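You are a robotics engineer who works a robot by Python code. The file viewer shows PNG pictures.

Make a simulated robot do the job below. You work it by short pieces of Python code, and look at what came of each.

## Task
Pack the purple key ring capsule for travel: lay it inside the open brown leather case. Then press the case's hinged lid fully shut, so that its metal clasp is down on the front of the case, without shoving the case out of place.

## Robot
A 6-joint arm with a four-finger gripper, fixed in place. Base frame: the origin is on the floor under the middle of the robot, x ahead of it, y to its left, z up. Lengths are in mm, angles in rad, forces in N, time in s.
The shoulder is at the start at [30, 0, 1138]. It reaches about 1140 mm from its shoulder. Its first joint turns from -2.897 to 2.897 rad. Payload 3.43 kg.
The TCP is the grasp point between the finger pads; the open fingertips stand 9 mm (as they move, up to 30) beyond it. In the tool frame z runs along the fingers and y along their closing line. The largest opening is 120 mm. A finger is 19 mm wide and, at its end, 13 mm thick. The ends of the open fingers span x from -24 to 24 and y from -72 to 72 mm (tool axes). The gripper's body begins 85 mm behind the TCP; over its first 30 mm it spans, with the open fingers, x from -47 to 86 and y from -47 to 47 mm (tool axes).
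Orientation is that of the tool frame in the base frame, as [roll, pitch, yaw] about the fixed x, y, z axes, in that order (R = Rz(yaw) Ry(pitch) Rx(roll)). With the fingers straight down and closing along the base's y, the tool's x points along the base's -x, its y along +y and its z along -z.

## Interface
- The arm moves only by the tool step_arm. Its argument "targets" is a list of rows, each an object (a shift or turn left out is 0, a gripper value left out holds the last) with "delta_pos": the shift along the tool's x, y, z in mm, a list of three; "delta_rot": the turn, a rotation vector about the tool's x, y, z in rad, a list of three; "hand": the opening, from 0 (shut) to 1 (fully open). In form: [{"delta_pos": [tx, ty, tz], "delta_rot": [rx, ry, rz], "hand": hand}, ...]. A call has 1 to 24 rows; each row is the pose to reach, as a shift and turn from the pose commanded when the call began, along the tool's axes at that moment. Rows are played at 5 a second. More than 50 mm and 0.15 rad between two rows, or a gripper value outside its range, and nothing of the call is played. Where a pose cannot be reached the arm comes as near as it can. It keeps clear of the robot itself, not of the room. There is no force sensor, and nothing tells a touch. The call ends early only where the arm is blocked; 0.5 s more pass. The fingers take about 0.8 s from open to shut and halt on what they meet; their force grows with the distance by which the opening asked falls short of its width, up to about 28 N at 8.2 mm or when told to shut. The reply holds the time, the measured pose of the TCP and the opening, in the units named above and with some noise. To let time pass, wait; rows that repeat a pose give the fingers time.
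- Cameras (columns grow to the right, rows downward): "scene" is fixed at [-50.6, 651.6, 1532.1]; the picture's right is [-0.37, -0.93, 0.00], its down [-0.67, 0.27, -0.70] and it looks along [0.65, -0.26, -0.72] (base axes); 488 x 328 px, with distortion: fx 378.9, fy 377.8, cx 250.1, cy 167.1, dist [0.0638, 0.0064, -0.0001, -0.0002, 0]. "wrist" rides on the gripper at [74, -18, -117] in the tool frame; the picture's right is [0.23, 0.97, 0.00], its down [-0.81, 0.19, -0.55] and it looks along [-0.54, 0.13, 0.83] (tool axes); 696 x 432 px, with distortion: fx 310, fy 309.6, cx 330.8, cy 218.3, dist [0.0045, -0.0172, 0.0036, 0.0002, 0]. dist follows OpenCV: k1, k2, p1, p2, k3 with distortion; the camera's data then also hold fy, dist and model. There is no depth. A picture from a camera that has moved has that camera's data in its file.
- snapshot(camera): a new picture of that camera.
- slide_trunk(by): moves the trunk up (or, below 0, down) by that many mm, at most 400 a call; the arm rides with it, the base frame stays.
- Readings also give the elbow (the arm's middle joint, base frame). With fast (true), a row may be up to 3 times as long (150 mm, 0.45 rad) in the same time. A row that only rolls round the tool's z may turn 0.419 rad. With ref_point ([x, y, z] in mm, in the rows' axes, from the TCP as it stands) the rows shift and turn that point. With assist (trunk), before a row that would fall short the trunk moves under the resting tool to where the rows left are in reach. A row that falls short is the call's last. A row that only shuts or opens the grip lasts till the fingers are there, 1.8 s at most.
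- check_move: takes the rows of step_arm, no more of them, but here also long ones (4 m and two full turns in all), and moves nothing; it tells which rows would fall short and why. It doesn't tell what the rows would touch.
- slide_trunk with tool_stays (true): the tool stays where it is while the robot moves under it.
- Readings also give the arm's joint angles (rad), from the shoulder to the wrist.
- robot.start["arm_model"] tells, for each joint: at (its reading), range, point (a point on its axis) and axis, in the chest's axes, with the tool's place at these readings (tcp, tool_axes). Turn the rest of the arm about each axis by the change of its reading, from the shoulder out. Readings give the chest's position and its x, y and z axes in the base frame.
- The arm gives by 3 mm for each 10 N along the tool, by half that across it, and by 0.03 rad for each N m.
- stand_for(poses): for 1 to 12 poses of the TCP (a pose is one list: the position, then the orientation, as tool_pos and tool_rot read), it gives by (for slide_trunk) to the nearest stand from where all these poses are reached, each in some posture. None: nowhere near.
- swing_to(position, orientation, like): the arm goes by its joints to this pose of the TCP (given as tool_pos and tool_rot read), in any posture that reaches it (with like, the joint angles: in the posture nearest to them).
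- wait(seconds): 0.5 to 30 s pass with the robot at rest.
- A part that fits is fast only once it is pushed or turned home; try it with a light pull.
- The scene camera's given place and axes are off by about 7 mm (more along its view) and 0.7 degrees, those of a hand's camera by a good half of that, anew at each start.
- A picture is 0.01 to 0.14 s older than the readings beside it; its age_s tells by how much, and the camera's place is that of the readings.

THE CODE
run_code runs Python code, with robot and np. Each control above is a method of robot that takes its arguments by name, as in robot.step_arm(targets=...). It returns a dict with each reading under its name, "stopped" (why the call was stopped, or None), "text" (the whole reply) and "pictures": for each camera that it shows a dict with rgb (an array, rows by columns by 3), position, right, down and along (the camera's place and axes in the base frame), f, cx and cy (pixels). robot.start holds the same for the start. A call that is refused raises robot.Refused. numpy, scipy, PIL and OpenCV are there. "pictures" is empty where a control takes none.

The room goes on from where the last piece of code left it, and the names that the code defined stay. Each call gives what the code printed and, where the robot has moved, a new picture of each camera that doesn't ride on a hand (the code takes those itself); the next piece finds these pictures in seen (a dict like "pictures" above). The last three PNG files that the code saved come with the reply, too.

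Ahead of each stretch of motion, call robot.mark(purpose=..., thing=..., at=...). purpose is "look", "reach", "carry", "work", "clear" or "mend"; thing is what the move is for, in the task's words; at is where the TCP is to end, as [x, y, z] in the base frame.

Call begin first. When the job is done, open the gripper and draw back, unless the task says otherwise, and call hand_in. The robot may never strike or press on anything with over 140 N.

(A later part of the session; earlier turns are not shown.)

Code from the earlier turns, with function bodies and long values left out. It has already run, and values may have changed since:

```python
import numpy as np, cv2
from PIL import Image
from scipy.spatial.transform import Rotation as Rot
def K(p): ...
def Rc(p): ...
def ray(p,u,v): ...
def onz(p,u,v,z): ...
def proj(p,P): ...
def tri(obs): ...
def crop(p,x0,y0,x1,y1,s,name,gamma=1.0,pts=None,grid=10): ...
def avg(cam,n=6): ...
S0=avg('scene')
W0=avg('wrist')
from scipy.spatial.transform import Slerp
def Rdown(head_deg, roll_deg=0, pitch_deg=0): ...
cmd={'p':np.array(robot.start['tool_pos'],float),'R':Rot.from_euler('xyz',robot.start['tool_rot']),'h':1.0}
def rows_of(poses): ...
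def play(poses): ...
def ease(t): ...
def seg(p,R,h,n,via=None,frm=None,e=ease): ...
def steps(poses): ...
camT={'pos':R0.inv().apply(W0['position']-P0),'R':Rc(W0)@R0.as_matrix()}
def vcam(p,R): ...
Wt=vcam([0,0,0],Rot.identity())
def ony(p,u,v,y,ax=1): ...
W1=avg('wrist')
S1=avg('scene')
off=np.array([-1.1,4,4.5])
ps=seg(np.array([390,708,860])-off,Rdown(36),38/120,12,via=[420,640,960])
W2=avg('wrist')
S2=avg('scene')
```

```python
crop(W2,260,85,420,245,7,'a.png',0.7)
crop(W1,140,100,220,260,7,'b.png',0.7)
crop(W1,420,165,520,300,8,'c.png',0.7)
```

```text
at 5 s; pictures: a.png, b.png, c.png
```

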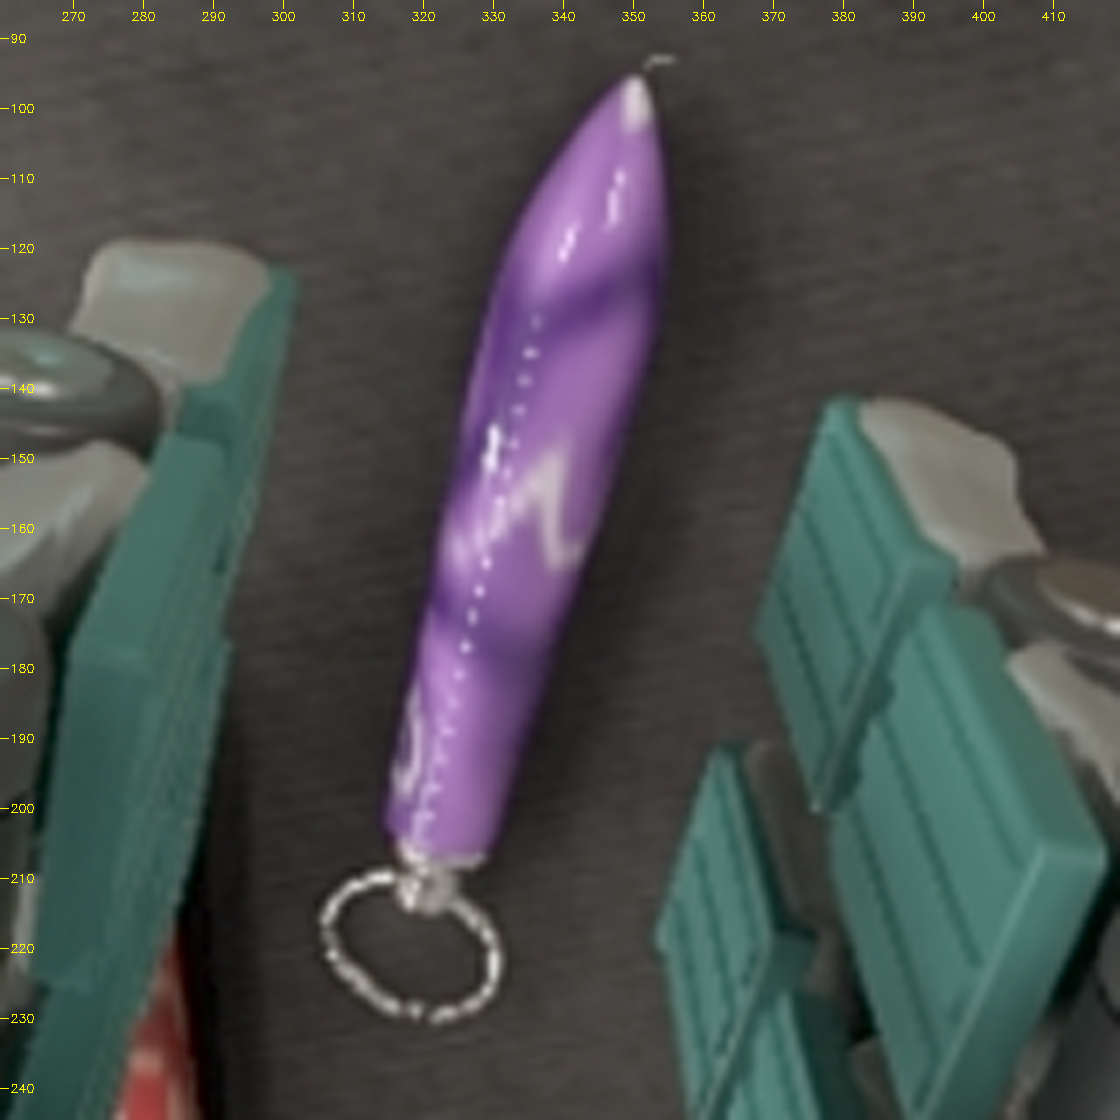

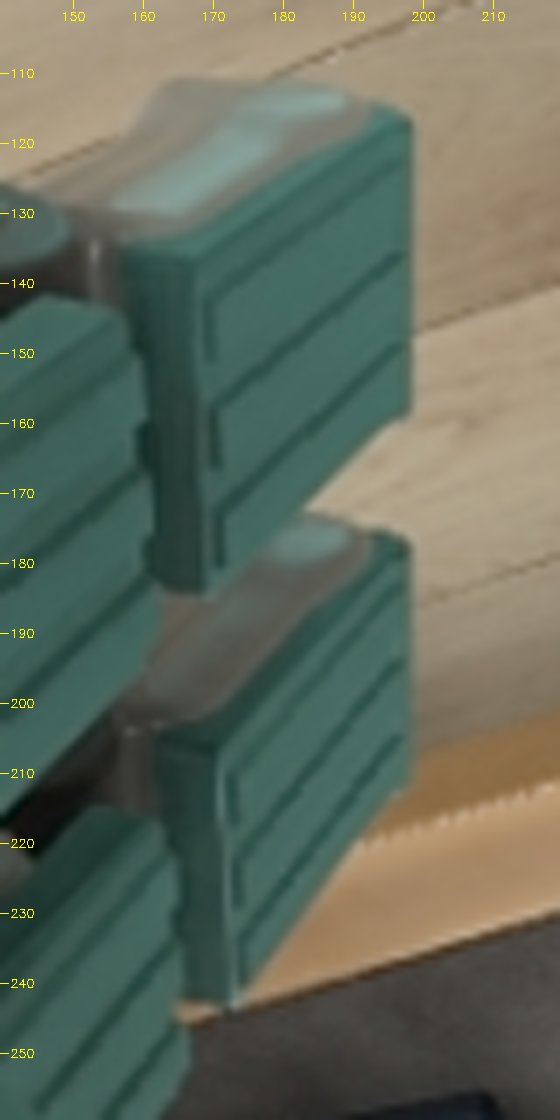

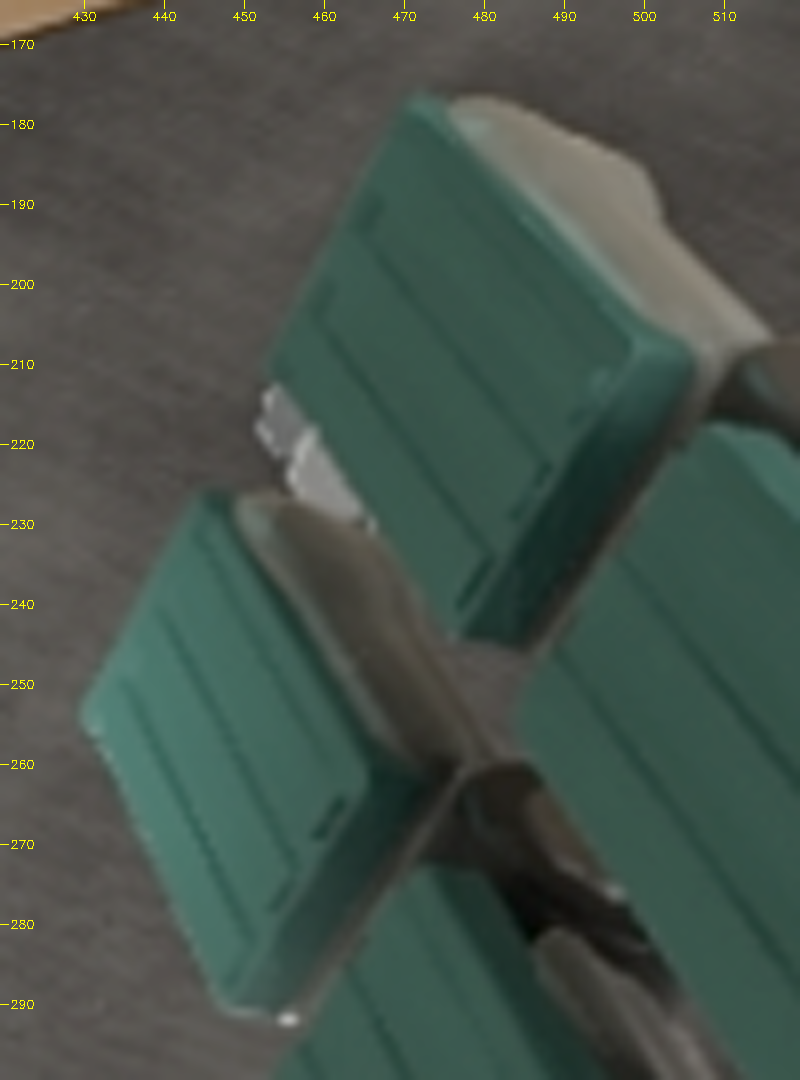

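```python
from scipy.optimize import least_squares
def toolpose(W):
    M=np.linalg.inv(camT['R'])@Rc(W)   # = R^T
    R=Rot.from_matrix(M.T); return W['position']-R.apply(camT['pos']),R
views={'S':S0,'W0':W0,'W1':W1,'W2':W2}
for k in ('W0','W1','W2'): print(k,toolpose(views[k])[0])
for nm,(u,v) in {'sp1':(497.5,160.3),'sp2':(155.5,139),'sp3':(604.5,249),'sp4':(482,242),'scr':(560.7,18.7),'scr2':(614.5,358),'ycorner':(536,286),'loupe':(52,117)}.items():
    X=onz(W2,u,v,763); print(nm,X,[ (k,proj(views[k],X)[0]) for k in views])
crop(W2,470,0,696,380,3,'a.png',0.6,grid=20)
crop(W1,560,90,696,330,4,'b.png',0.6,grid=20)
crop(S0,0,180,240,328,5,'c.png',0.6)
```

```text
W0 [ 531.4  122.6 1065.5]
W1 [492.7 338.1 987.8]
W2 [389.6 703.3 858.3]
sp1 [306.5 793.2 763. ] [('S', array([112.9, 341.1])), ('W0', array([759.3,  87.9])), ('W1', array([741.1, 139.1])), ('W2', array([497.5, 160.3]))]
sp2 [482.  620.8 763. ] [('S', array([178.7, 239.9])), ('W0', array([678.7, 140.5])), ('W1', array([535.4, 194.9])), ('W2', array([155.5, 139. ]))]
sp3 [269.9 934.  763. ] [('S', array([ 30. , 396.2])), ('W0', array([612.5, 150.7])), ('W1', array([790.7, 168.8])), ('W2', array([604.5, 249. ]))]
sp4 [349.2 856.2 763. ] [('S', array([ 76.3, 333.2])), ('W0', array([778.1, 118.9])), ('W1', array([735.4, 187.9])), ('W2', array([482., 242.]))]
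scr [239.4 733.5 763. ] [('S', array([150.9, 363.3])), ('W0', array([680.1,  72.3])), ('W1', array([756.6,  66.9])), ('W2', array([560.7,  18.7]))]
scr2 [ 306.4 1120.8  763. ] [('S', array([-102.6,  429.2])), ('W0', array([528.1, 195.1])), ('W1', array([798.1, 235.8])), ('W2', array([614.5, 358. ]))]
ycorner [333.7 939.4 763. ] [('S', array([ 27.7, 360.1])), ('W0', array([743.7, 139.1])), ('W1', array([767.6, 204.2])), ('W2', array([536., 286.]))]
loupe [522.  564.6 763. ] [('S', array([196.9, 220. ])), ('W0', array([628.8, 156.3])), ('W1', array([479.4, 202.2])), ('W2', array([ 52., 117.]))]
at 5 s; pictures: a.png, b.png, c.png
```

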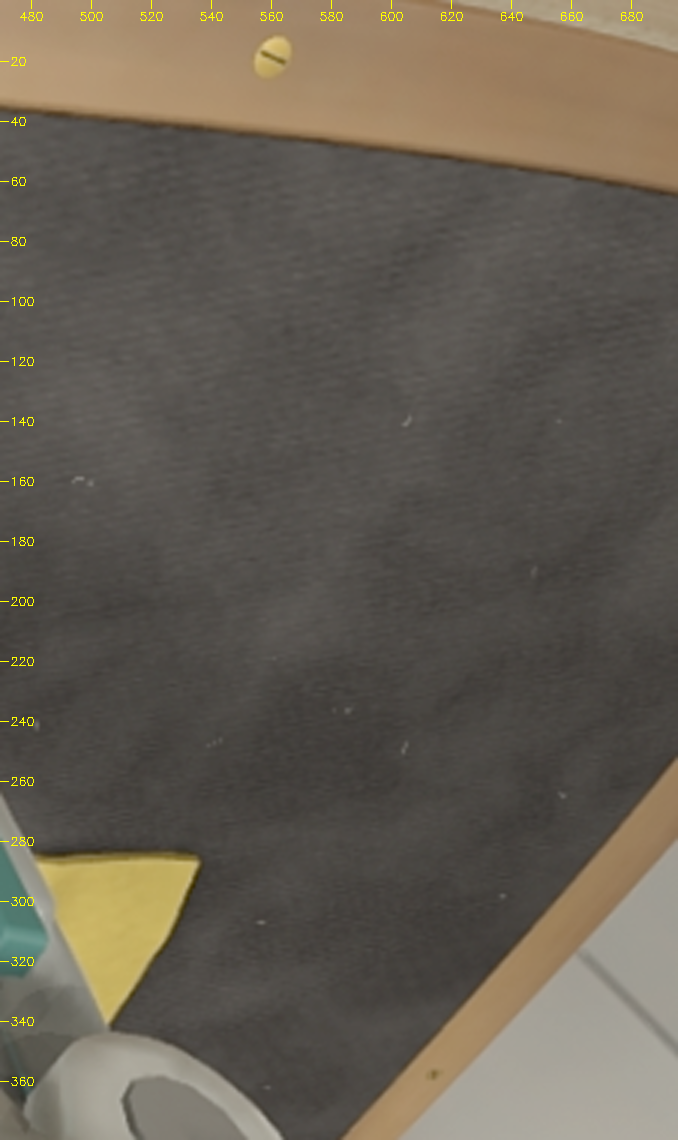

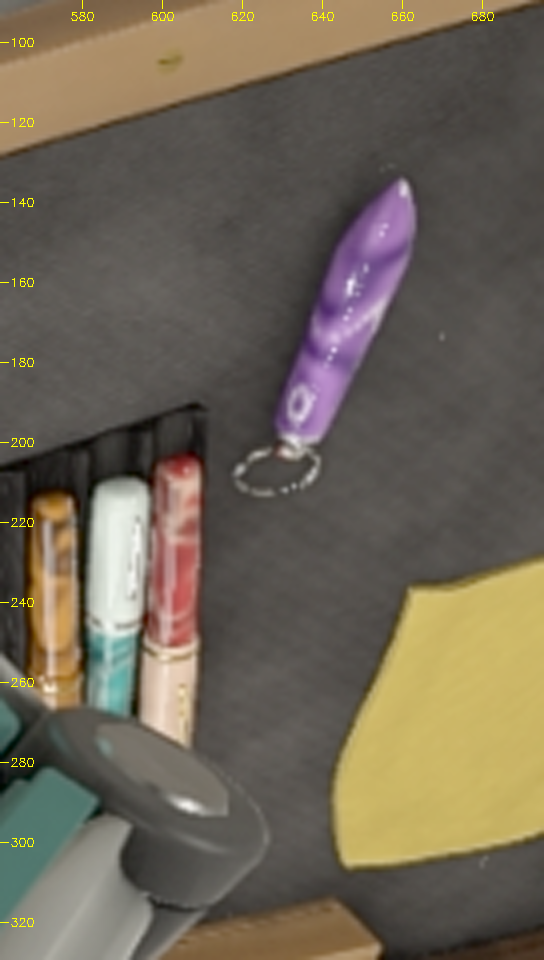

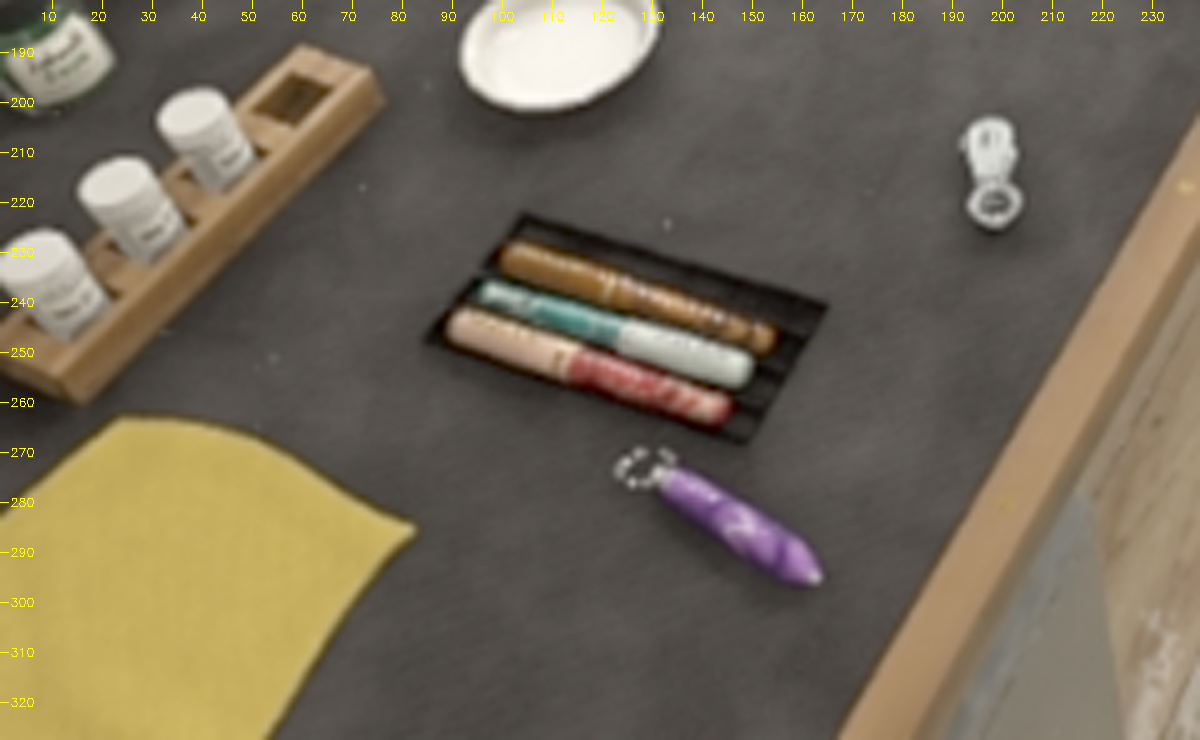

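```python
for i in range(4):
    r=robot.snapshot(camera='wrist'); print(r.get('tool_pos'),r.get('tool_rot'),r.get('grip_width'),r['pictures']['wrist']['position'],toolpose(r['pictures']['wrist'])[0])
print(r.keys())
```

```text
None None None [340.3 646.1 975.6] [389.6 703.3 858.3]
None None None [340.3 646.1 975.6] [389.6 703.3 858.3]
None None None [340.3 646.1 975.6] [389.6 703.3 858.3]
None None None [340.3 646.1 975.6] [389.6 703.3 858.3]
dict_keys(['stopped', 'text', 'taken', 'pictures'])
at 5 s; pictures: none, as the robot has not moved
```

```python
obs={
'screw3':{'S':(286.5,129.5),'W0':(354.3,236.3)},
'screw2':{'S':(264.3,168.5),'W0':(458.3,185.7),'W1':(290.3,199.5)},
'screw1':{'S':(236.6,216.9),'W0':(587,123.5),'W1':(434.3,154.7)},
'screw0':{'S':(200.7,280),'W1':(602,105)},
'speck':{'W1':(656.5,131),'W2':(354,93.2)},
'loupe':{'S':(198.3,220),'W0':(639.5,153),'W2':(52,117)},
'ycorner':{'S':(82.7,285.5),'W1':(661.7,236)},
'captip':{'S':(163.3,295.3),'W1':(660.3,134.3),'W2':(350.5,95.5)},
'capneck':{'S':(131.3,274.2),'W1':(632.7,202),'W2':(320.7,211.5)},
'ring':{'S':(128.7,273),'W1':(628.7,207),'W2':(318.3,219.7)},
'stud':{'S':(250.8,149),'W1':(278.7,249)},
'claspstud':{'S':(227,127.3),'W1':(301,318.5),'W0':(508.5,296)},
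'lidnear':{'S':(216.3,149.5),'W1':(361,294.5)},
'lidfar':{'S':(230.3,112.8),'W0':(444.5,306)},
'ff':{'S':(254.8,129.3),'W0':(410.5,260),'W1':(233.5,278)},
'fh':{'S':(238,127.5),'W0':(429,276.5),'W1':(255,299)},
'blue1':{'S':(255.5,123.3),'W0':(398.5,271.5),'W1':(219.5,288)},
'blue2':{'S':(275.7,99.8),'W0':(328,296)},
'lampsw':{'S':(234,89.7),'W0':(364.3,338.7)},
'clasp1':{'S':(231.5,124.3),'W1':(289,319.5)},'clasp2':{'S':(229.5,130.3),'W1':(305,312)},
}
flat=['screw3','screw2','screw1','screw0','speck']
tipsO=[((198.3,116),(1,-1)),((198.3,159),(2,-1)),((198.3,177),(3,-1)),((198.5,211.5),(4,-1)),((471,176.3),(1,1)),((453,210),(2,1)),((444.7,226),(3,1)),((429.3,253.5),(4,1))]
tipsC=[((378,141.5),(1,1),38.2),((367.5,175),(2,1),38.2),((362,191.5),(3,1),38.2),((353,219),(4,1),38.2),((302,124),(1,-1),38.2),((292.3,176),(3,-1),38.2)]
def corr(p,c,dp=np.zeros(3)):
    q=dict(p); M=Rc(p); q['position']=np.array(p['position'])+M.T@c[:3]+dp
    M2=Rot.from_rotvec(c[3:6]).as_matrix()@M; q['right'],q['down'],q['along']=M2; return q
def BA(obs,views,flat,verbose=True):
    names=list(obs); wn=[k for k in views if k!='S']; ops=sorted({t[2] for t in tipsC})
    X0=[tri([(views[k],*uv) for k,uv in obs[n].items()])[0] for n in names]
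    x0=np.concatenate([np.zeros(12),[763,9,24,5],[25]*len(ops),np.zeros(6*len(wn)),np.ravel(X0)])
    a=16+len(ops)
    def unpack(x):
        cams={'S':corr(views['S'],x[:6])}
        for i,k in enumerate(wn):
            c=x[6:12].copy(); c[3:]+=x[a+6*i+3:a+6*i+6]; cams[k]=corr(views[k],c,x[a+6*i:a+6*i+3])
        return cams,dict(zip(names,x[a+6*len(wn):].reshape(-1,3)))
    def res(x):
        cams,X=unpack(x); r=[]
        for n in names:
            for k,uv in obs[n].items(): r+=list((proj(cams[k],X[n])[0]-uv)/0.6)
        wt=corr(Wt,x[6:12]); xs={1:x[14],2:x[15],3:-x[15],4:-x[14]}
        for uv,(i,s) in tipsO: r+=list((proj(wt,[xs[i],s*59.85,x[13]])[0]-uv)/1.0)
        for uv,(i,s),o in tipsC: r+=list((proj(wt,[xs[i],s*o/2,x[16+ops.index(o)]])[0]-uv)/1.0)
        r+=[(X[n][2]-x[12])/0.5 for n in flat]
        r+=list(x[:3]/5)+list(x[3:6]/0.009)+list(x[6:9]/3)+list(x[9:12]/0.006)+[(x[13]-9)/1,(x[14]-24)/1,(x[15]-5)/1]
        for i in range(len(wn)): r+=list(x[a+6*i:a+6*i+3]/0.8)+list(x[a+6*i+3:a+6*i+6]/0.0015)
        return np.array(r)
    s=least_squares(res,x0,loss='soft_l1',x_scale='jac'); x=s.x; cams,X=unpack(x)
    sd=np.sqrt(np.diag(np.linalg.inv(s.jac.T@s.jac)))
    if verbose:
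        print('cost',s.cost,'scene',x[:3],x[3:6]*1000,'wrist',x[6:9],x[9:12]*1000,'table,tipz,x',x[12:a],sd[12:a],ops)
        print(x[a:a+6*len(wn)].reshape(-1,6)*[1,1,1,1e3,1e3,1e3])
        for n in names: print(n,X[n],{k:np.round(proj(cams[k],X[n])[0]-uv,1).tolist() for k,uv in obs[n].items()})
    return x,cams,X
xb,cams,X=BA(obs,views,flat)
wt=corr(Wt,xb[6:12])
for uv,(i,s) in tipsO: print(i,s,ony(wt,*uv,s*59.85))
for uv,(i,s),o in tipsC: print(i,s,ony(wt,*uv,s*o/2))
```

```text
cost 58.17886941401424 scene [-0.5  1.1  6.5] [-0.3 11.  -0.1] wrist [0.4 5.  2. ] [-3.1 -0.1 -4.7] table,tipz,x [758.5   8.9  23.4   4.7  28.8] [1.9 1.  0.2 0.2 1.2] [38.2]
[[-0.2 -0.2 -0.1 -0.4  0.1  0.3]
 [-0.  -0.   0.2 -0.1 -0.  -0.2]
 [ 0.1  0.2  0.1  0.2 -0.1  0.1]]
screw3 [761.6 218.6 758.5] {'S': [-0.2, 0.1], 'W0': [-0.1, -0.0]}
screw2 [631.9 348.9 758.5] {'S': [-0.3, -0.1], 'W0': [0.1, 0.1], 'W1': [-0.1, -0.2]}
screw1 [500.7 479.3 758.5] {'S': [-0.2, 0.2], 'W0': [0.1, -0.5], 'W1': [-0.4, 0.3]}
screw0 [370.5 609.7 758.5] {'S': [-0.2, -0.1], 'W1': [-0.0, -0.1]}
speck [360.1 693.7 758.4] {'W1': [0.1, 0.1], 'W2': [-0.1, -0.0]}
loupe [517.8 571.2 771. ] {'S': [0.2, 0.1], 'W0': [0.0, 0.0], 'W2': [0.0, 0.0]}
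ycorner [454.4 846.7 757.6] {'S': [0.0, 0.0], 'W1': [-0.0, 0.0]}
captip [362.1 691.7 766.9] {'S': [0.0, -0.1], 'W1': [-0.0, -0.1], 'W2': [0.0, 0.0]}
capneck [436.7 745.8 764.7] {'S': [0.2, 0.1], 'W1': [-0.0, -0.1], 'W2': [-0.0, 0.2]}
ring [444.5 751.5 762.2] {'S': [-0.1, -0.2], 'W1': [-0.0, 0.1], 'W2': [0.1, -0.1]}
stud [699.7 361.7 778.1] {'S': [0.1, 0.2], 'W1': [-0.0, 0.1]}
claspstud [714.6 422.2 869. ] {'S': [0.9, -0.4], 'W1': [10.6, 5.7], 'W0': [-1.1, -12.6]}
lidnear [675.3 470.1 836. ] {'S': [0.0, 0.0], 'W1': [-0.0, 0.0]}
lidfar [812.6 382.3 834.7] {'S': [0.0, 0.1], 'W0': [-0.0, 0.0]}
ff [774.3 320.9 781.1] {'S': [-0.4, 0.3], 'W0': [0.3, 0.9], 'W1': [-0.4, -0.7]}
fh [799.2 363.4 784.4] {'S': [0.4, -0.3], 'W0': [-0.2, 0.3], 'W1': [0.4, -0.2]}
blue1 [801.2 308.5 782.7] {'S': [-0.6, -0.3], 'W0': [0.2, 0.2], 'W1': [-0.2, -0.6]}
blue2 [885.3 201.1 785. ] {'S': [-0.1, -0.2], 'W0': [-0.0, -0.1]}
lampsw [1001.   305.6  777.7] {'S': [-0.0, -0.1], 'W0': [0.0, -0.0]}
clasp1 [743.  402.4 848.9] {'S': [0.1, 0.4], 'W1': [-0.0, 0.1]}
clasp2 [722.7 415.6 847.5] {'S': [0.1, 0.3], 'W1': [-0.0, 0.1]}
1 -1 [ 23.4 -59.9   8.6]
2 -1 [  4.4 -59.9   8.7]
3 -1 [ -4.5 -59.9   8.8]
4 -1 [-23.6 -59.9   9.1]
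1 1 [23.6 59.9  8.6]
2 1 [ 5.1 59.9  8.7]
3 1 [-4.5 59.9  8.6]
4 1 [-23.4  59.9   9.4]
1 1 [22.9 19.1 30.2]
2 1 [ 4.7 19.1 29.2]
3 1 [-5.5 19.1 29.4]
4 1 [-23.8  19.1  29.4]
1 -1 [ 21.4 -19.1  35.1]
3 -1 [ -5.6 -19.1  30.8]
at 5 s; pictures: none, as the robot has not moved
```

```python
obs['claspstud'].pop('W0'); tipsC=[t for t in tipsC if t[0]!=(302,124)]
xb,cams,X=BA(obs,views,flat); wt=corr(Wt,xb[6:12]); zt=xb[12]
c2=cams['W2']
tip=X['captip'];neck=X['capneck']; ax=(neck-tip)/np.linalg.norm(neck-tip); print('axis',np.degrees(np.arctan2(ax[1],ax[0])),np.linalg.norm(neck-tip))
# capsule silhouette by colour
im=W2['rgb'].astype(float); m=(im[...,2]-im[...,1])
for v in range(100,208,8):
    row=m[v,305:365]; th=row.max()*0.35; idx=np.where(row>th)[0]; a,b=idx[0]+305-.5,idx[-1]+305+.5
    A=onz(c2,a,v,zt+8.5);B=onz(c2,b,v,zt+8.5); n=np.array([-ax[1],ax[0],0]); mid=(A+B)/2
    print(v,'s',round((mid-tip)@ax,1),'lat',round((mid-tip)@n,1),'w',round((B-A)@n,1))
crop(W1,225,210,365,310,9,'a.png',0.6,grid=5)
```

```text
cost 10.242829296174753 scene [-1.4  1.6  7.7] [-0.6 10.7  0.7] wrist [0.2 5.  2. ] [-2.8 -1.3 -4.9] table,tipz,x [758.8   8.8  23.4   4.7  28.8] [1.9 1.  0.2 0.2 1.2] [38.2]
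[[-0.2 -0.1 -0.  -0.3 -0.1  0.5]
 [ 0.  -0.1 -0.  -0.2  0.1 -0.4]
 [ 0.1  0.2  0.1  0.2 -0.1  0.2]]
screw3 [761.4 219.3 758.8] {'S': [-0.1, 0.0], 'W0': [-0.1, -0.0]}
screw2 [631.6 349.2 758.8] {'S': [-0.1, -0.2], 'W0': [-0.0, -0.0], 'W1': [0.0, -0.1]}
screw1 [500.5 479.6 758.8] {'S': [-0.1, 0.2], 'W0': [-0.1, -0.5], 'W1': [-0.1, 0.4]}
screw0 [370.5 609.8 758.8] {'S': [-0.1, -0.1], 'W1': [0.0, -0.0]}
speck [360.1 693.7 758.7] {'W1': [0.1, 0.1], 'W2': [-0.0, -0.0]}
loupe [517.3 571.7 771.5] {'S': [0.2, 0.1], 'W0': [-0.0, -0.1], 'W2': [-0.0, 0.1]}
ycorner [454.1 846.6 758.1] {'S': [-0.0, -0.1], 'W1': [0.0, -0.0]}
captip [362.  691.7 767.2] {'S': [0.0, -0.1], 'W1': [-0.0, -0.0], 'W2': [0.0, 0.0]}
capneck [436.5 745.9 765. ] {'S': [0.2, 0.1], 'W1': [-0.0, -0.1], 'W2': [0.0, 0.2]}
ring [444.3 751.6 762.4] {'S': [-0.1, -0.3], 'W1': [-0.0, 0.0], 'W2': [0.1, -0.1]}
stud [700.5 362.  777. ] {'S': [0.1, 0.3], 'W1': [-0.0, 0.1]}
claspstud [740.5 417.5 843.8] {'S': [0.1, 0.5], 'W1': [-0.1, 0.2]}
lidnear [675.8 470.5 835.3] {'S': [0.0, 0.0], 'W1': [-0.0, 0.0]}
lidfar [812.6 383.1 834.8] {'S': [-0.0, -0.0], 'W0': [0.0, -0.0]}
ff [773.9 321.3 781.3] {'S': [-0.2, 0.2], 'W0': [0.2, 0.7], 'W1': [-0.3, -0.6]}
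fh [798.8 363.8 784.6] {'S': [0.5, -0.4], 'W0': [-0.3, 0.1], 'W1': [0.6, -0.1]}
blue1 [800.8 308.8 783. ] {'S': [-0.4, -0.4], 'W0': [0.1, 0.0], 'W1': [-0.1, -0.3]}
blue2 [885.7 201.9 784.8] {'S': [-0.1, -0.2], 'W0': [-0.0, -0.1]}
lampsw [1000.9  306.4  777.9] {'S': [-0.0, -0.2], 'W0': [0.0, -0.1]}
clasp1 [744.  402.8 847.9] {'S': [0.1, 0.4], 'W1': [-0.0, 0.1]}
clasp2 [723.5 415.9 846.6] {'S': [0.1, 0.2], 'W1': [-0.0, 0.1]}
axis 35.99132730072224 92.16142436224837
100 s 3.2 lat -1.8 w 3.8
108 s 8.2 lat -0.9 w 9.6
116 s 13.5 lat -0.8 w 13.6
124 s 19.0 lat -0.8 w 15.1
132 s 24.6 lat -0.5 w 16.0
140 s 30.4 lat -0.5 w 16.2
148 s 36.3 lat -0.4 w 15.1
156 s 42.4 lat -0.4 w 15.3
164 s 49.2 lat -2.2 w 12.0
172 s 55.4 lat -0.8 w 15.1
180 s 62.2 lat -1.5 w 12.4
188 s 69.0 lat -0.7 w 12.6
196 s 76.1 lat -0.7 w 11.3
204 s 83.4 lat -0.3 w 10.7
at 5 s; pictures: a.png
```

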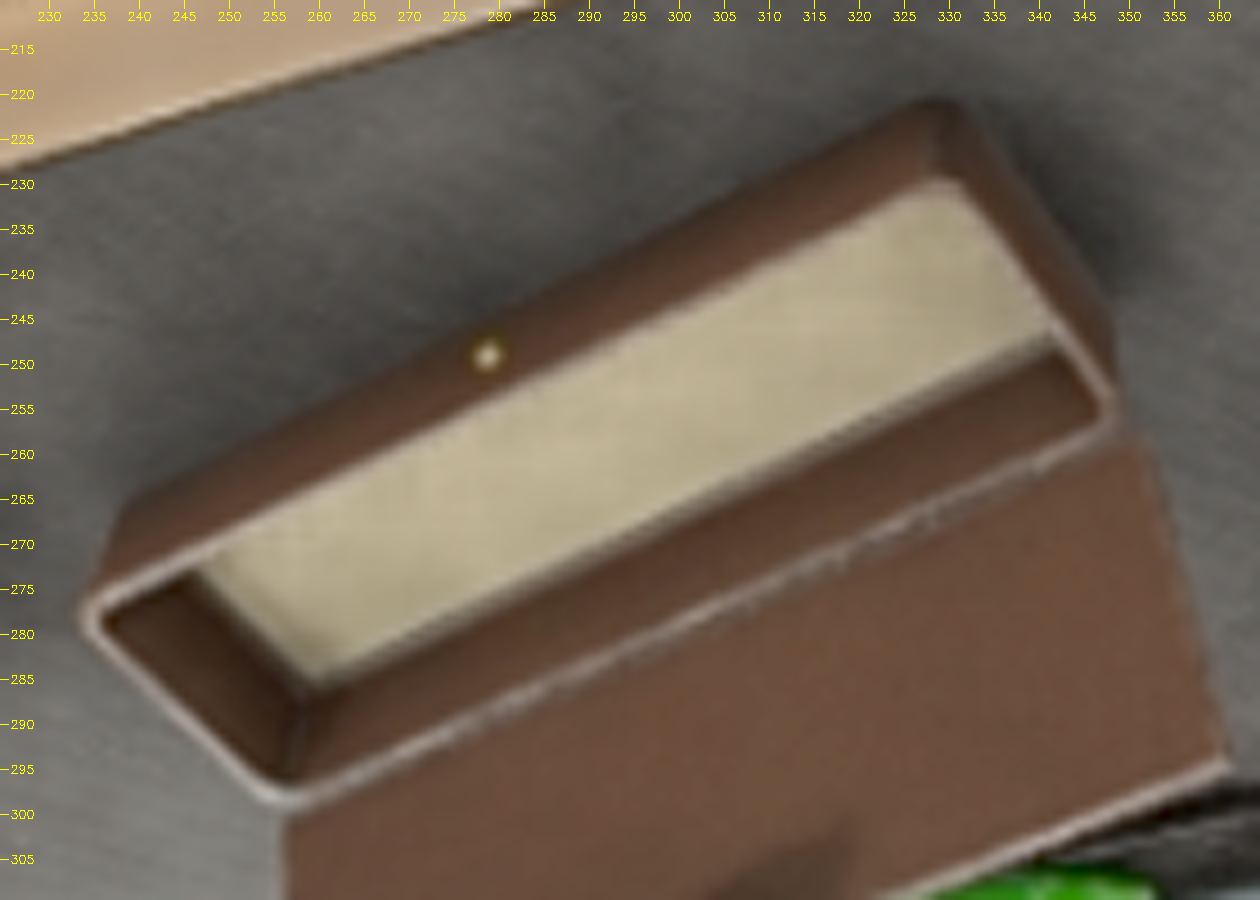

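```python
c1=cams['W1']; zr=784
fr=[onz(c1,*q,zr) for q in ((240,274.2),(280,253.7),(320,232.7))]; bk=[onz(c1,*q,zr) for q in ((265,295),(300,278.7),(340,261))]
en=[onz(c1,*q,zr) for q in ((238,283),(250,294.5),(335,236.5),(345,250))]
print(fr,bk,en)
d=fr[-1]-fr[0]; print(np.degrees(np.arctan2(-d[1],-d[0]))); d=bk[-1]-bk[0]; print(np.degrees(np.arctan2(-d[1],-d[0])))
hd=-32.6; ea=np.array([np.cos(np.radians(hd)),np.sin(np.radians(hd)),0]); eb=np.array([-ea[1],ea[0],0]); C=np.array([718,385,0.])
def loc(P): P=np.array(P)-C; return np.array([P@ea,P@eb,P[2]])
for P in fr+bk+en: print(loc(P))
for n in ('stud','claspstud','lidnear','lidfar','clasp1','clasp2','ff','fh'): print(n,loc(X[n]))
print('bottom front',[loc(onz(c1,*q,zt)) for q in ((245,261.3),(300,233.7),(320,223.5))])
print('floor back',[loc(onz(c1,*q,zt+3)) for q in ((270,281.5),(300,266.7),(335,249.5))])
for k in ('S','W0'):
    pass
print('scene rim',[loc(onz(cams['S'],*q,zr)) for q in ((252,139),(247,157),(235.5,134),(229,154),(246,128),(237,165.8))])
```

```text
[array([760.9, 328. , 784. ]), array([701.3, 365.2, 784. ]), array([646.2, 398.9, 784. ])] [array([785.4, 373.7, 784. ]), array([732.2, 407.5, 784. ]), array([677.6, 443.7, 784. ])] [array([778.8, 330.5, 784. ]), array([794. , 353.4, 784. ]), array([643.2, 418.9, 784. ]), array([657.5, 441. , 784. ])]
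-31.723745779072765
-33.01941939296364
[ 66.8 -25.  784. ]
[ -3.4 -25.7 784. ]
[-68. -27. 784.]
[ 62.8  26.8 784. ]
[ -0.2  26.6 784. ]
[-65.6  27.7 784. ]
[ 80.6 -13.2 784. ]
[ 81.1  14.3 784. ]
[-81.3 -11.7 784. ]
[-81.1  14.5 784. ]
stud [ -2.4 -28.8 777. ]
claspstud [  1.5  39.5 843.8]
lidnear [-81.7  49.3 835.3]
lidfar [ 80.7  49.4 834.8]
clasp1 [ 12.3  29.  847.9]
clasp2 [-12.   29.1 846.6]
ff [ 81.4 -23.5 781.3]
fh [ 79.5  25.7 784.6]
bottom front [array([ 64.6, -25.7, 758.8]), array([-33. , -24.9, 758.8]), array([-65.9, -24.9, 758.8])]
floor back [array([ 56.2,  24.4, 761.8]), array([ -0.1,  23.5, 761.8]), array([-61.2,  22.6, 761.8])]
scene rim [array([ 34.4, -24.8, 784. ]), array([-42.9, -25.5, 784. ]), array([ 47.3,  27.9, 784. ]), array([-40.5,  26.9, 784. ]), array([ 80.4,   2.7, 784. ]), array([-82. ,  -5.5, 784. ])]
at 5 s; pictures: none, as the robot has not moved
```

```python
for x in (24,26):
    print('x',x)
    for n,q in {'bigR':(446,216),'bigL':(241,174),'smR':(418,171),'smL':(261,138),'bigRout':(467,228),'bigLout':(215,174),'smRout':(434.5,178),'smLout':(244,138),'bumpR':(405,151),'bumpL':(272,122),'tipLout':(275,119),'proxLout':(172,292),'proxLout2':(205,222),'proxRout':(487,300),'baseR':(534,378),'baseL':(167,328)}.items():
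        print(n,ony(wt,*q,x,0))
crop(W2,150,100,520,380,3,'a.png',0.7,grid=20)
```

```text
x 24
bigR [ 24.   32.7 -34.4]
bigL [ 24.  -32.9 -34.2]
smR [24.  31.8 -0.5]
smL [ 24.  -32.8  -2.1]
bigRout [ 24.   38.1 -39.4]
bigLout [ 24.  -39.5 -37.3]
smRout [24.  38.  -4.2]
smLout [ 24.  -38.4  -5.8]
bumpR [24.  30.9 21.5]
bumpL [ 24.  -31.9  19.7]
tipLout [ 24.  -31.3  24.9]
proxLout [ 24.  -33.5 -81. ]
proxLout2 [ 24.  -34.8 -60.2]
proxRout [ 24.   30.5 -70. ]
baseR [ 24.   31.5 -88. ]
baseL [ 24.  -31.5 -87.9]
x 26
bigR [ 26.   30.5 -38.2]
bigL [ 26.  -32.1 -38. ]
smR [26.  29.7 -5.8]
smL [ 26.  -32.1  -7.3]
bigRout [ 26.   35.6 -43. ]
bigLout [ 26.  -38.4 -41. ]
smRout [26.  35.6 -9.3]
smLout [ 26.  -37.4 -10.9]
bumpR [26.  28.8 15.2]
bumpL [ 26.  -31.2  13.5]
tipLout [ 26.  -30.7  18.5]
proxLout [ 26.  -32.7 -82.7]
proxLout2 [ 26.  -34.  -62.8]
proxRout [ 26.   28.4 -72.2]
baseR [ 26.   29.3 -89.3]
baseL [ 26.  -30.8 -89.2]
at 5 s; pictures: a.png
```

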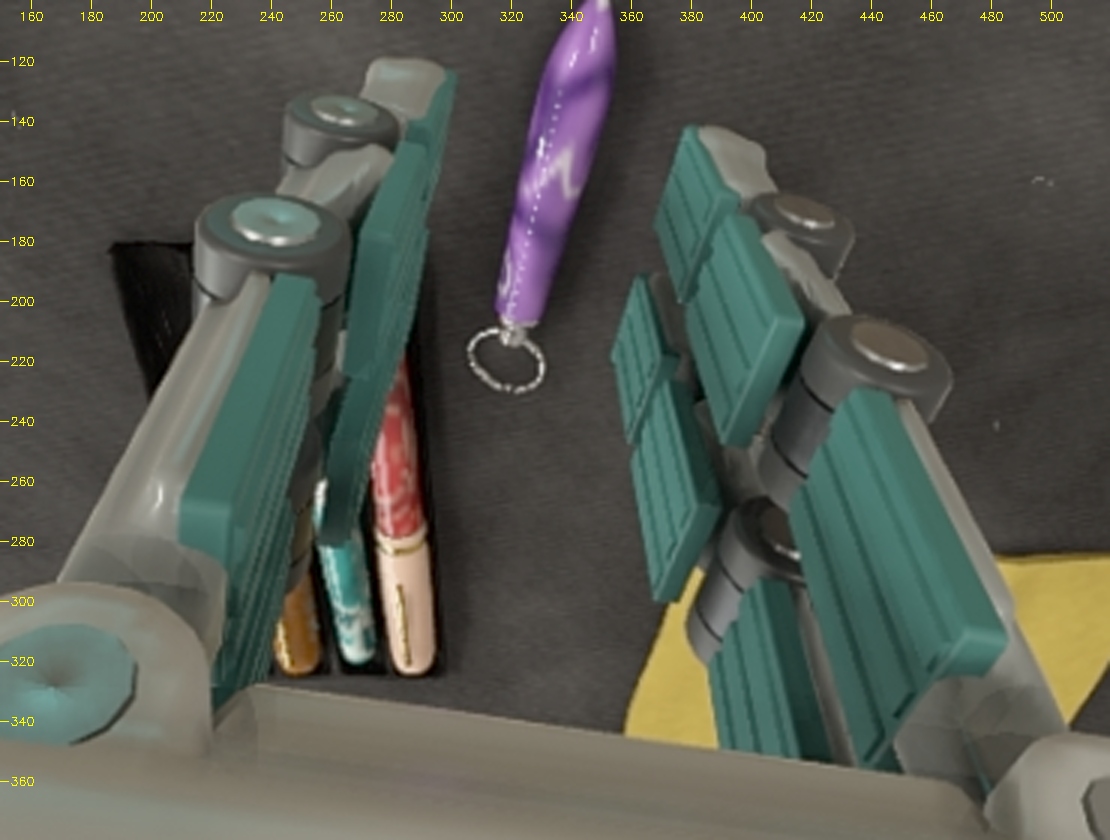

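```python
G=np.array([389.9,711.2,790.8])
robot.mark(purpose="reach",thing="purple key ring capsule",at=G.tolist())
off=toolpose(W2)[0]-cmd['p']; print(off)
ps=seg(G+[0,0,8]-off,Rdown(36),32/120,5,via=G+[0,0,40]-off); print(steps(ps))
play(ps)
W3=avg('wrist'); print(toolpose(W3)[0])
crop(W3,240,70,440,300,5,'a.png',0.7)
```

```text
[-1.5 -0.7  2.8]
(np.float64(14.874770707941428), 1.1102230246251563e-16)
t: 7.2
tool_pos: [390.1, 710.4, 798.5]
tool_rot: [3.137, -0.001, -2.516]
grip_width: 31.5
joint angles: [-1.101, 1.211, 0.0, 2.239, 0.003, 1.564, 0.475]
elbow: [205.9, 346.4, 1284.8]
joints allow a turn about the tool's z of: [2.443, -3.491]
trunk travel left (down, up): [-125.0, 415.0]
chest position: [2.8, 4.7, 1137.6]
chest axes: [[1.0, 0.0, -0.0022], [0.0, 1.0, -0.0043], [0.0022, 0.0043, 1.0]]
stopped None | cmd [391.4 711.9 796. ] err [-1.3 -1.5  2.5] roterr mrad [-4.6  1.   2.7]
[389.  710.1 797.8]
at 7 s; pictures: scene, a.png
```

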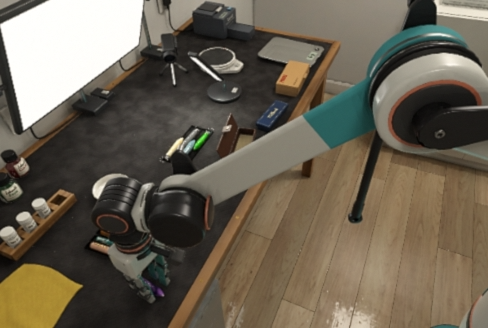

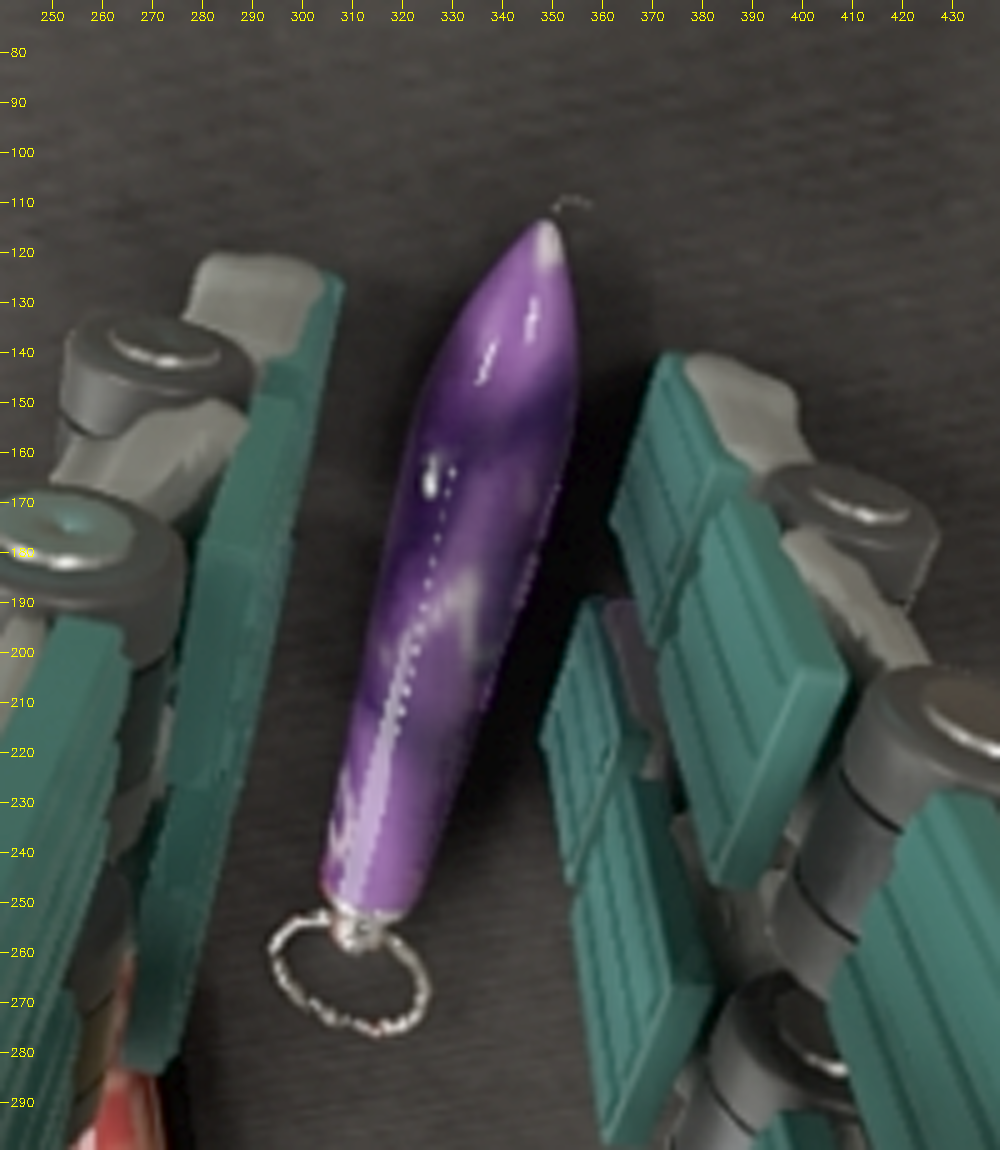

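```python
views['W3']=W3
obs['speck']['W3']=(354.3,109.8); obs['captip']['W3']=(349,113.5); obs['capneck']['W3']=(311.5,255.5); obs['ring']['W3']=(309.5,264)
tipsC+=[((372,140.3),(1,1),31.5),((361.7,173.5),(2,1),31.5),((356.7,189.5),(3,1),31.5),((347.7,217.5),(4,1),31.5),((298.3,178),(3,-1),31.5)]
xb,cams,X=BA(obs,views,flat); wt=corr(Wt,xb[6:12]); zt=xb[12]
p3,R3=toolpose(W3)
for n in ('captip','capneck','ring','speck'): print(n,R3.inv().apply(X[n]-p3))
for a,b in (((322.5,154),(353,161)),((317,180),(345.5,187)),((311.5,208),(335.5,214)),((305,242),(323.5,248))):
    print(ony(wt,*a,31,2),ony(wt,*b,31,2))
```

```text
cost 11.559900080908161 scene [-1.5  1.8  6.6] [-0.4 10.8  0.7] wrist [0.3 5.  2.1] [-3.  -1.  -4.9] table,tipz,x [758.    8.8  23.4   4.8  28.8  28.8] [1.8 1.  0.2 0.2 1.2 1.2] [31.5, 38.2]
[[-0.2 -0.2 -0.  -0.3  0.1  0.6]
 [ 0.  -0.1 -0.1 -0.3  0.  -0.4]
 [-0.1  0.8 -0.1  0.2 -0.4  0. ]
 [ 0.2 -0.3  0.3  0.1  0.2  0.2]]
screw3 [762.  219.2 758. ] {'S': [-0.1, 0.0], 'W0': [-0.1, -0.0]}
screw2 [632.  349.3 758. ] {'S': [-0.1, -0.2], 'W0': [-0.1, -0.0], 'W1': [0.1, -0.1]}
screw1 [500.6 479.9 758. ] {'S': [-0.1, 0.2], 'W0': [-0.1, -0.5], 'W1': [-0.1, 0.4]}
screw0 [370.3 610.4 758. ] {'S': [-0.1, -0.1], 'W1': [-0.0, -0.1]}
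speck [359.9 694.6 757.9] {'W1': [0.2, 0.1], 'W2': [0.2, 0.2], 'W3': [-0.2, -0.2]}
loupe [517.5 572.  770.8] {'S': [0.2, 0.1], 'W0': [0.0, -0.1], 'W2': [-0.0, 0.1]}
ycorner [454.1 847.5 757.2] {'S': [-0.0, -0.0], 'W1': [0.0, -0.0]}
captip [361.9 692.4 766.4] {'S': [0.0, -0.1], 'W1': [-0.0, -0.0], 'W2': [-0.1, 0.0], 'W3': [0.1, -0.0]}
capneck [436.5 746.5 764.2] {'S': [0.3, 0.0], 'W1': [-0.1, -0.2], 'W2': [-0.1, -0.0], 'W3': [0.2, 0.2]}
ring [444.3 752.5 761.5] {'S': [-0.2, -0.2], 'W1': [-0.0, 0.0], 'W2': [0.2, -0.2], 'W3': [-0.1, 0.1]}
stud [701.  362.1 776.2] {'S': [0.1, 0.3], 'W1': [-0.0, 0.1]}
claspstud [741.  417.7 843.2] {'S': [0.1, 0.5], 'W1': [-0.1, 0.2]}
lidnear [676.2 470.8 834.6] {'S': [-0.0, -0.0], 'W1': [0.0, -0.0]}
lidfar [813.2 383.3 834.2] {'S': [-0.0, -0.0], 'W0': [0.0, -0.0]}
ff [774.4 321.3 780.7] {'S': [-0.2, 0.2], 'W0': [0.2, 0.7], 'W1': [-0.2, -0.6]}
fh [799.3 363.9 783.9] {'S': [0.6, -0.4], 'W0': [-0.3, 0.1], 'W1': [0.6, -0.1]}
blue1 [801.3 308.8 782.4] {'S': [-0.4, -0.4], 'W0': [0.1, 0.1], 'W1': [-0.1, -0.3]}
blue2 [886.4 201.8 784.1] {'S': [-0.1, -0.2], 'W0': [-0.0, -0.1]}
lampsw [1001.9  306.5  777. ] {'S': [-0.0, -0.2], 'W0': [0.0, -0.1]}
clasp1 [744.5 403.  847.2] {'S': [0.1, 0.4], 'W1': [-0.0, 0.1]}
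clasp2 [724.1 416.1 845.9] {'S': [0.1, 0.2], 'W1': [-0.0, 0.1]}
captip [32.4  1.4 31.4]
capneck [-59.8   1.6  33.6]
ring [-69.6   1.9  36.4]
speck [32.7  4.4 39.9]
[ 9.9 -6.2 31. ] [ 9.8  9.9 31. ]
[-5.1 -5.9 31. ] [-5.7 10.  31. ]
[-22.9  -5.3  31. ] [-23.8   8.8  31. ]
[-47.6  -4.4  31. ] [-49.6   7.5  31. ]
at 7 s; pictures: none, as the robot has not moved
```

```python
tp=cmd['p']+cmd['R'].apply([0,1.8,8.0])
ps=seg(tp,cmd['R'],26/120,2)+[(tp,cmd['R'],0.06)]
play(ps)
W4=avg('wrist'); print(toolpose(W4)[0])
crop(W4,240,70,440,300,5,'a.png',0.7)
```

```text
t: 8.3
tool_pos: [390.7, 712.6, 791.9]
tool_rot: [3.137, -0.003, -2.516]
grip_width: 16.3
joint angles: [-1.101, 1.229, 0.0, 2.239, 0.003, 1.567, 0.475]
elbow: [207.1, 348.2, 1276.0]
joints allow a turn about the tool's z of: [2.443, -3.491]
trunk travel left (down, up): [-125.0, 415.0]
chest position: [2.8, 4.7, 1137.6]
chest axes: [[1.0, 0.0, -0.0022], [0.0, 1.0, -0.0043], [0.0022, 0.0043, 1.0]]
stopped None | cmd [390.3 713.4 788. ] err [ 0.4 -0.8  3.9] roterr mrad [-4.6  3.   2.7]
[390.4 712.5 791.8]
at 8 s; pictures: scene, a.png
```

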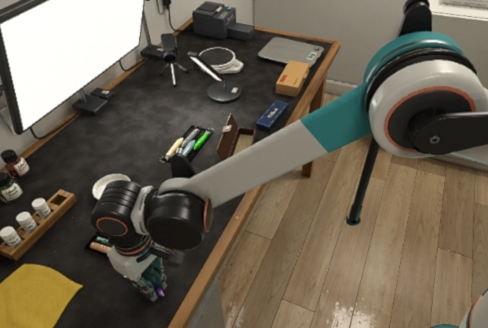

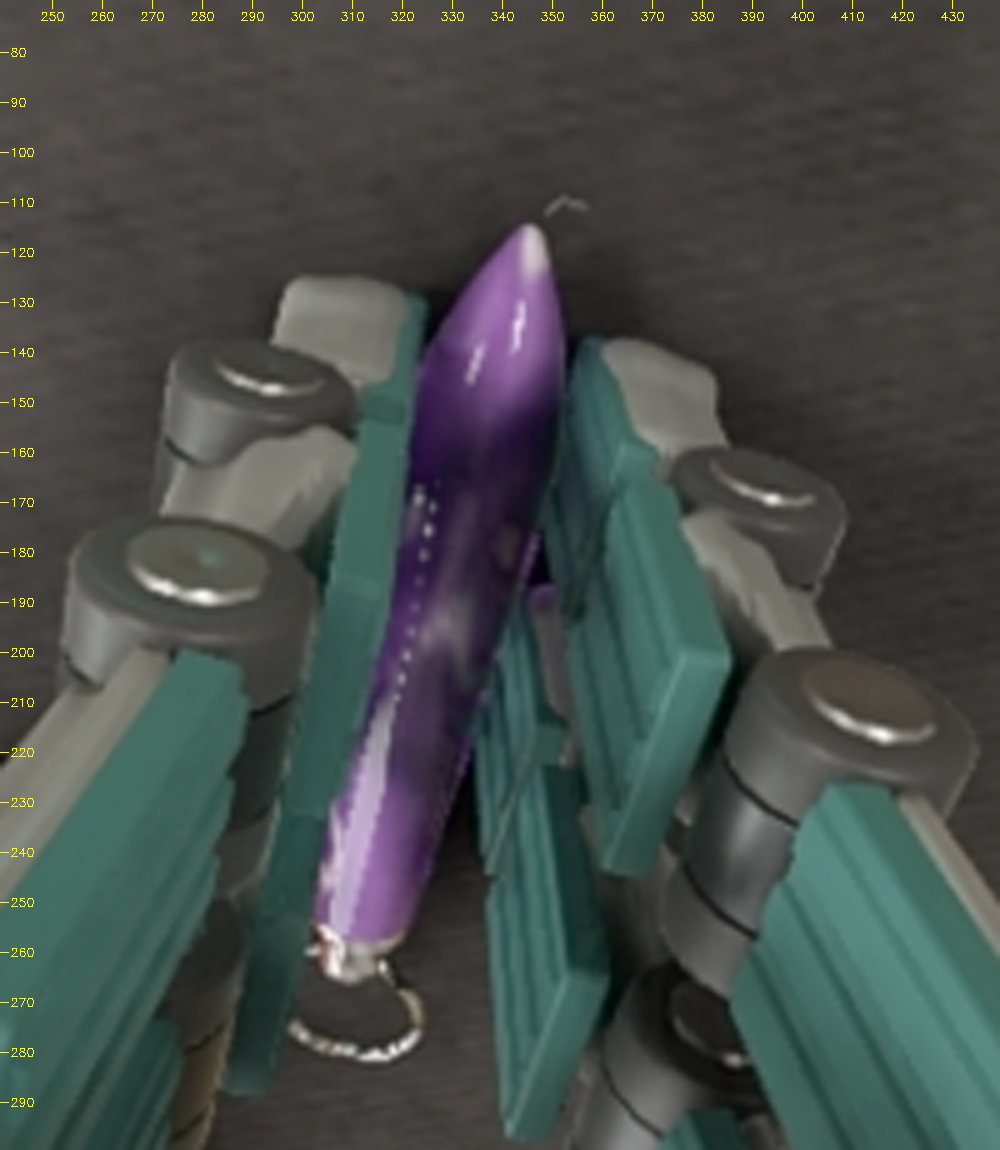

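```python
C=np.array([718.8,385.8,0.]); hd=-32.4
ea=np.array([np.cos(np.radians(hd)),np.sin(np.radians(hd)),0]); eb=np.array([-ea[1],ea[0],0]); ez=np.array([0,0,1.])
def glob(a,b,z): return C+a*ea+b*eb+z*ez
Rp=Rdown(hd,-6); capT=np.array([0,0,25.5])
Pfin=glob(-38,0.5,770)-Rp.apply(capT); print(Pfin, Rp.apply([0,0,1])@eb)
off=np.array([-0.5,-0.8,3.])
H=Pfin+[0,0,75]-4*eb
def bez(P,n,R1,h,r0=0.1,r1=0.9):
    P=np.array(P,float); T=np.linspace(0,1,400)[:,None]
    from math import comb
    k=len(P)-1; B=sum(comb(k,i)*T**i*(1-T)**(k-i)*P[i] for i in range(k+1))
    s=np.r_[0,np.cumsum(np.linalg.norm(np.diff(B,axis=0),axis=1))]; s/=s[-1]
    sl=Slerp([0,1],Rot.concatenate([cmd['R'],R1])); out=[]
    for i in range(1,n+1):
        t=i/n; e=0.3*t+0.7*(3*t*t-2*t**3); q=np.array([np.interp(e,s,B[:,j]) for j in range(3)])
        u=np.clip((e-r0)/(r1-r0),0,1); out.append((q,sl(u),cmd['h']+(h-cmd['h'])*u))
    return out
ps=bez([cmd['p'],cmd['p']+[0,0,130],glob(-130,-15,950),H-off],17,Rp,cmd['h'],0.07,0.92); print(steps(ps))
for p,R,h in ps: print(loc(p),loc(p+R.apply([-81,0,30])))
print(robot.check_move(targets=rows_of(ps))['text'])
```

```text
[685.6 404.3 795.4] 0.10452846326765346
(np.float64(39.05789821514556), 0.11180782562126443)
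[-451.9  100.2  800.1] [-422.1  175.5  770.1]
[-446.8   98.4  817.7] [-417.   173.7  787.7]
[-434.7   94.2  837.8] [-400.7  167.8  808. ]
[-414.9   87.4  857.1] [-375.2  158.2  827.6]
[-388.8   78.6  874. ] [-342.9  145.6  844.8]
[-358.    68.4  887.8] [-305.7  130.8  858.8]
[-323.9   57.5  898.5] [-265.4  114.2  869.7]
[-287.7   46.3  906.2] [-223.5   96.5  877.5]
[-250.5   35.3  910.9] [-181.3   78.3  882.3]
[-213.4   24.9  912.8] [-140.    60.3  884.1]
[-177.2   15.5  911.9] [-100.7   43.1  883. ]
[-143.1    7.5  908.3] [-64.3  27.5 879.2]
[-112.     1.2  902.2] [-31.8  14.1 872.9]
[-85.   -3.1 894. ] [ -4.1   3.4 864.4]
[-63.2  -5.4 884.5] [ 17.8  -2.2 854.6]
[-47.5  -5.8 874.9] [ 33.5  -2.6 845.1]
[-38.   -5.2 867.4] [ 43.   -2.1 837.5]
every row is in reach
at 8 s; pictures: scene
```

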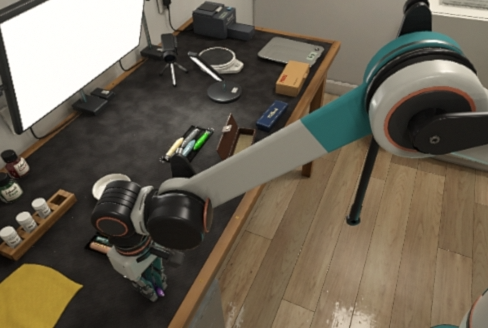

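```python
robot.mark(purpose="carry",thing="purple key ring capsule",at=Pfin.tolist())
play(ps)
W5=avg('wrist'); S5=avg('scene'); print(toolpose(W5)[0],loc(toolpose(W5)[0]))
Image.fromarray(W5['rgb']).resize((1392,864),Image.BICUBIC).save('a.png')
crop(W5,220,30,480,330,4,'b.png',0.7)
crop(S5,180,40,320,190,7,'c.png',0.7)
```

```text
t: 12.1
tool_pos: [681.2, 399.9, 870.8]
tool_rot: [3.037, -0.001, 2.577]
grip_width: 16.3
joint angles: [-0.534, 0.988, 0.0, 2.286, 0.049, 1.471, 1.096]
elbow: [329.4, 175.4, 1368.1]
joints allow a turn about the tool's z of: [1.92, -4.014]
trunk travel left (down, up): [-125.0, 415.0]
chest position: [4.5, 4.0, 1137.4]
chest axes: [[1.0, 0.0, -0.0037], [0.0, 1.0, -0.0025], [0.0037, 0.0025, 1.0]]
stopped None | cmd [683.9 401.8 867.4] err [-2.7 -1.9  3.4] roterr mrad [ 0.1  1.1 -0.8]
[681.3 399.7 868.5] [-39.1  -8.4 868.5]
at 12 s; pictures: scene, a.png, b.png, c.png
```

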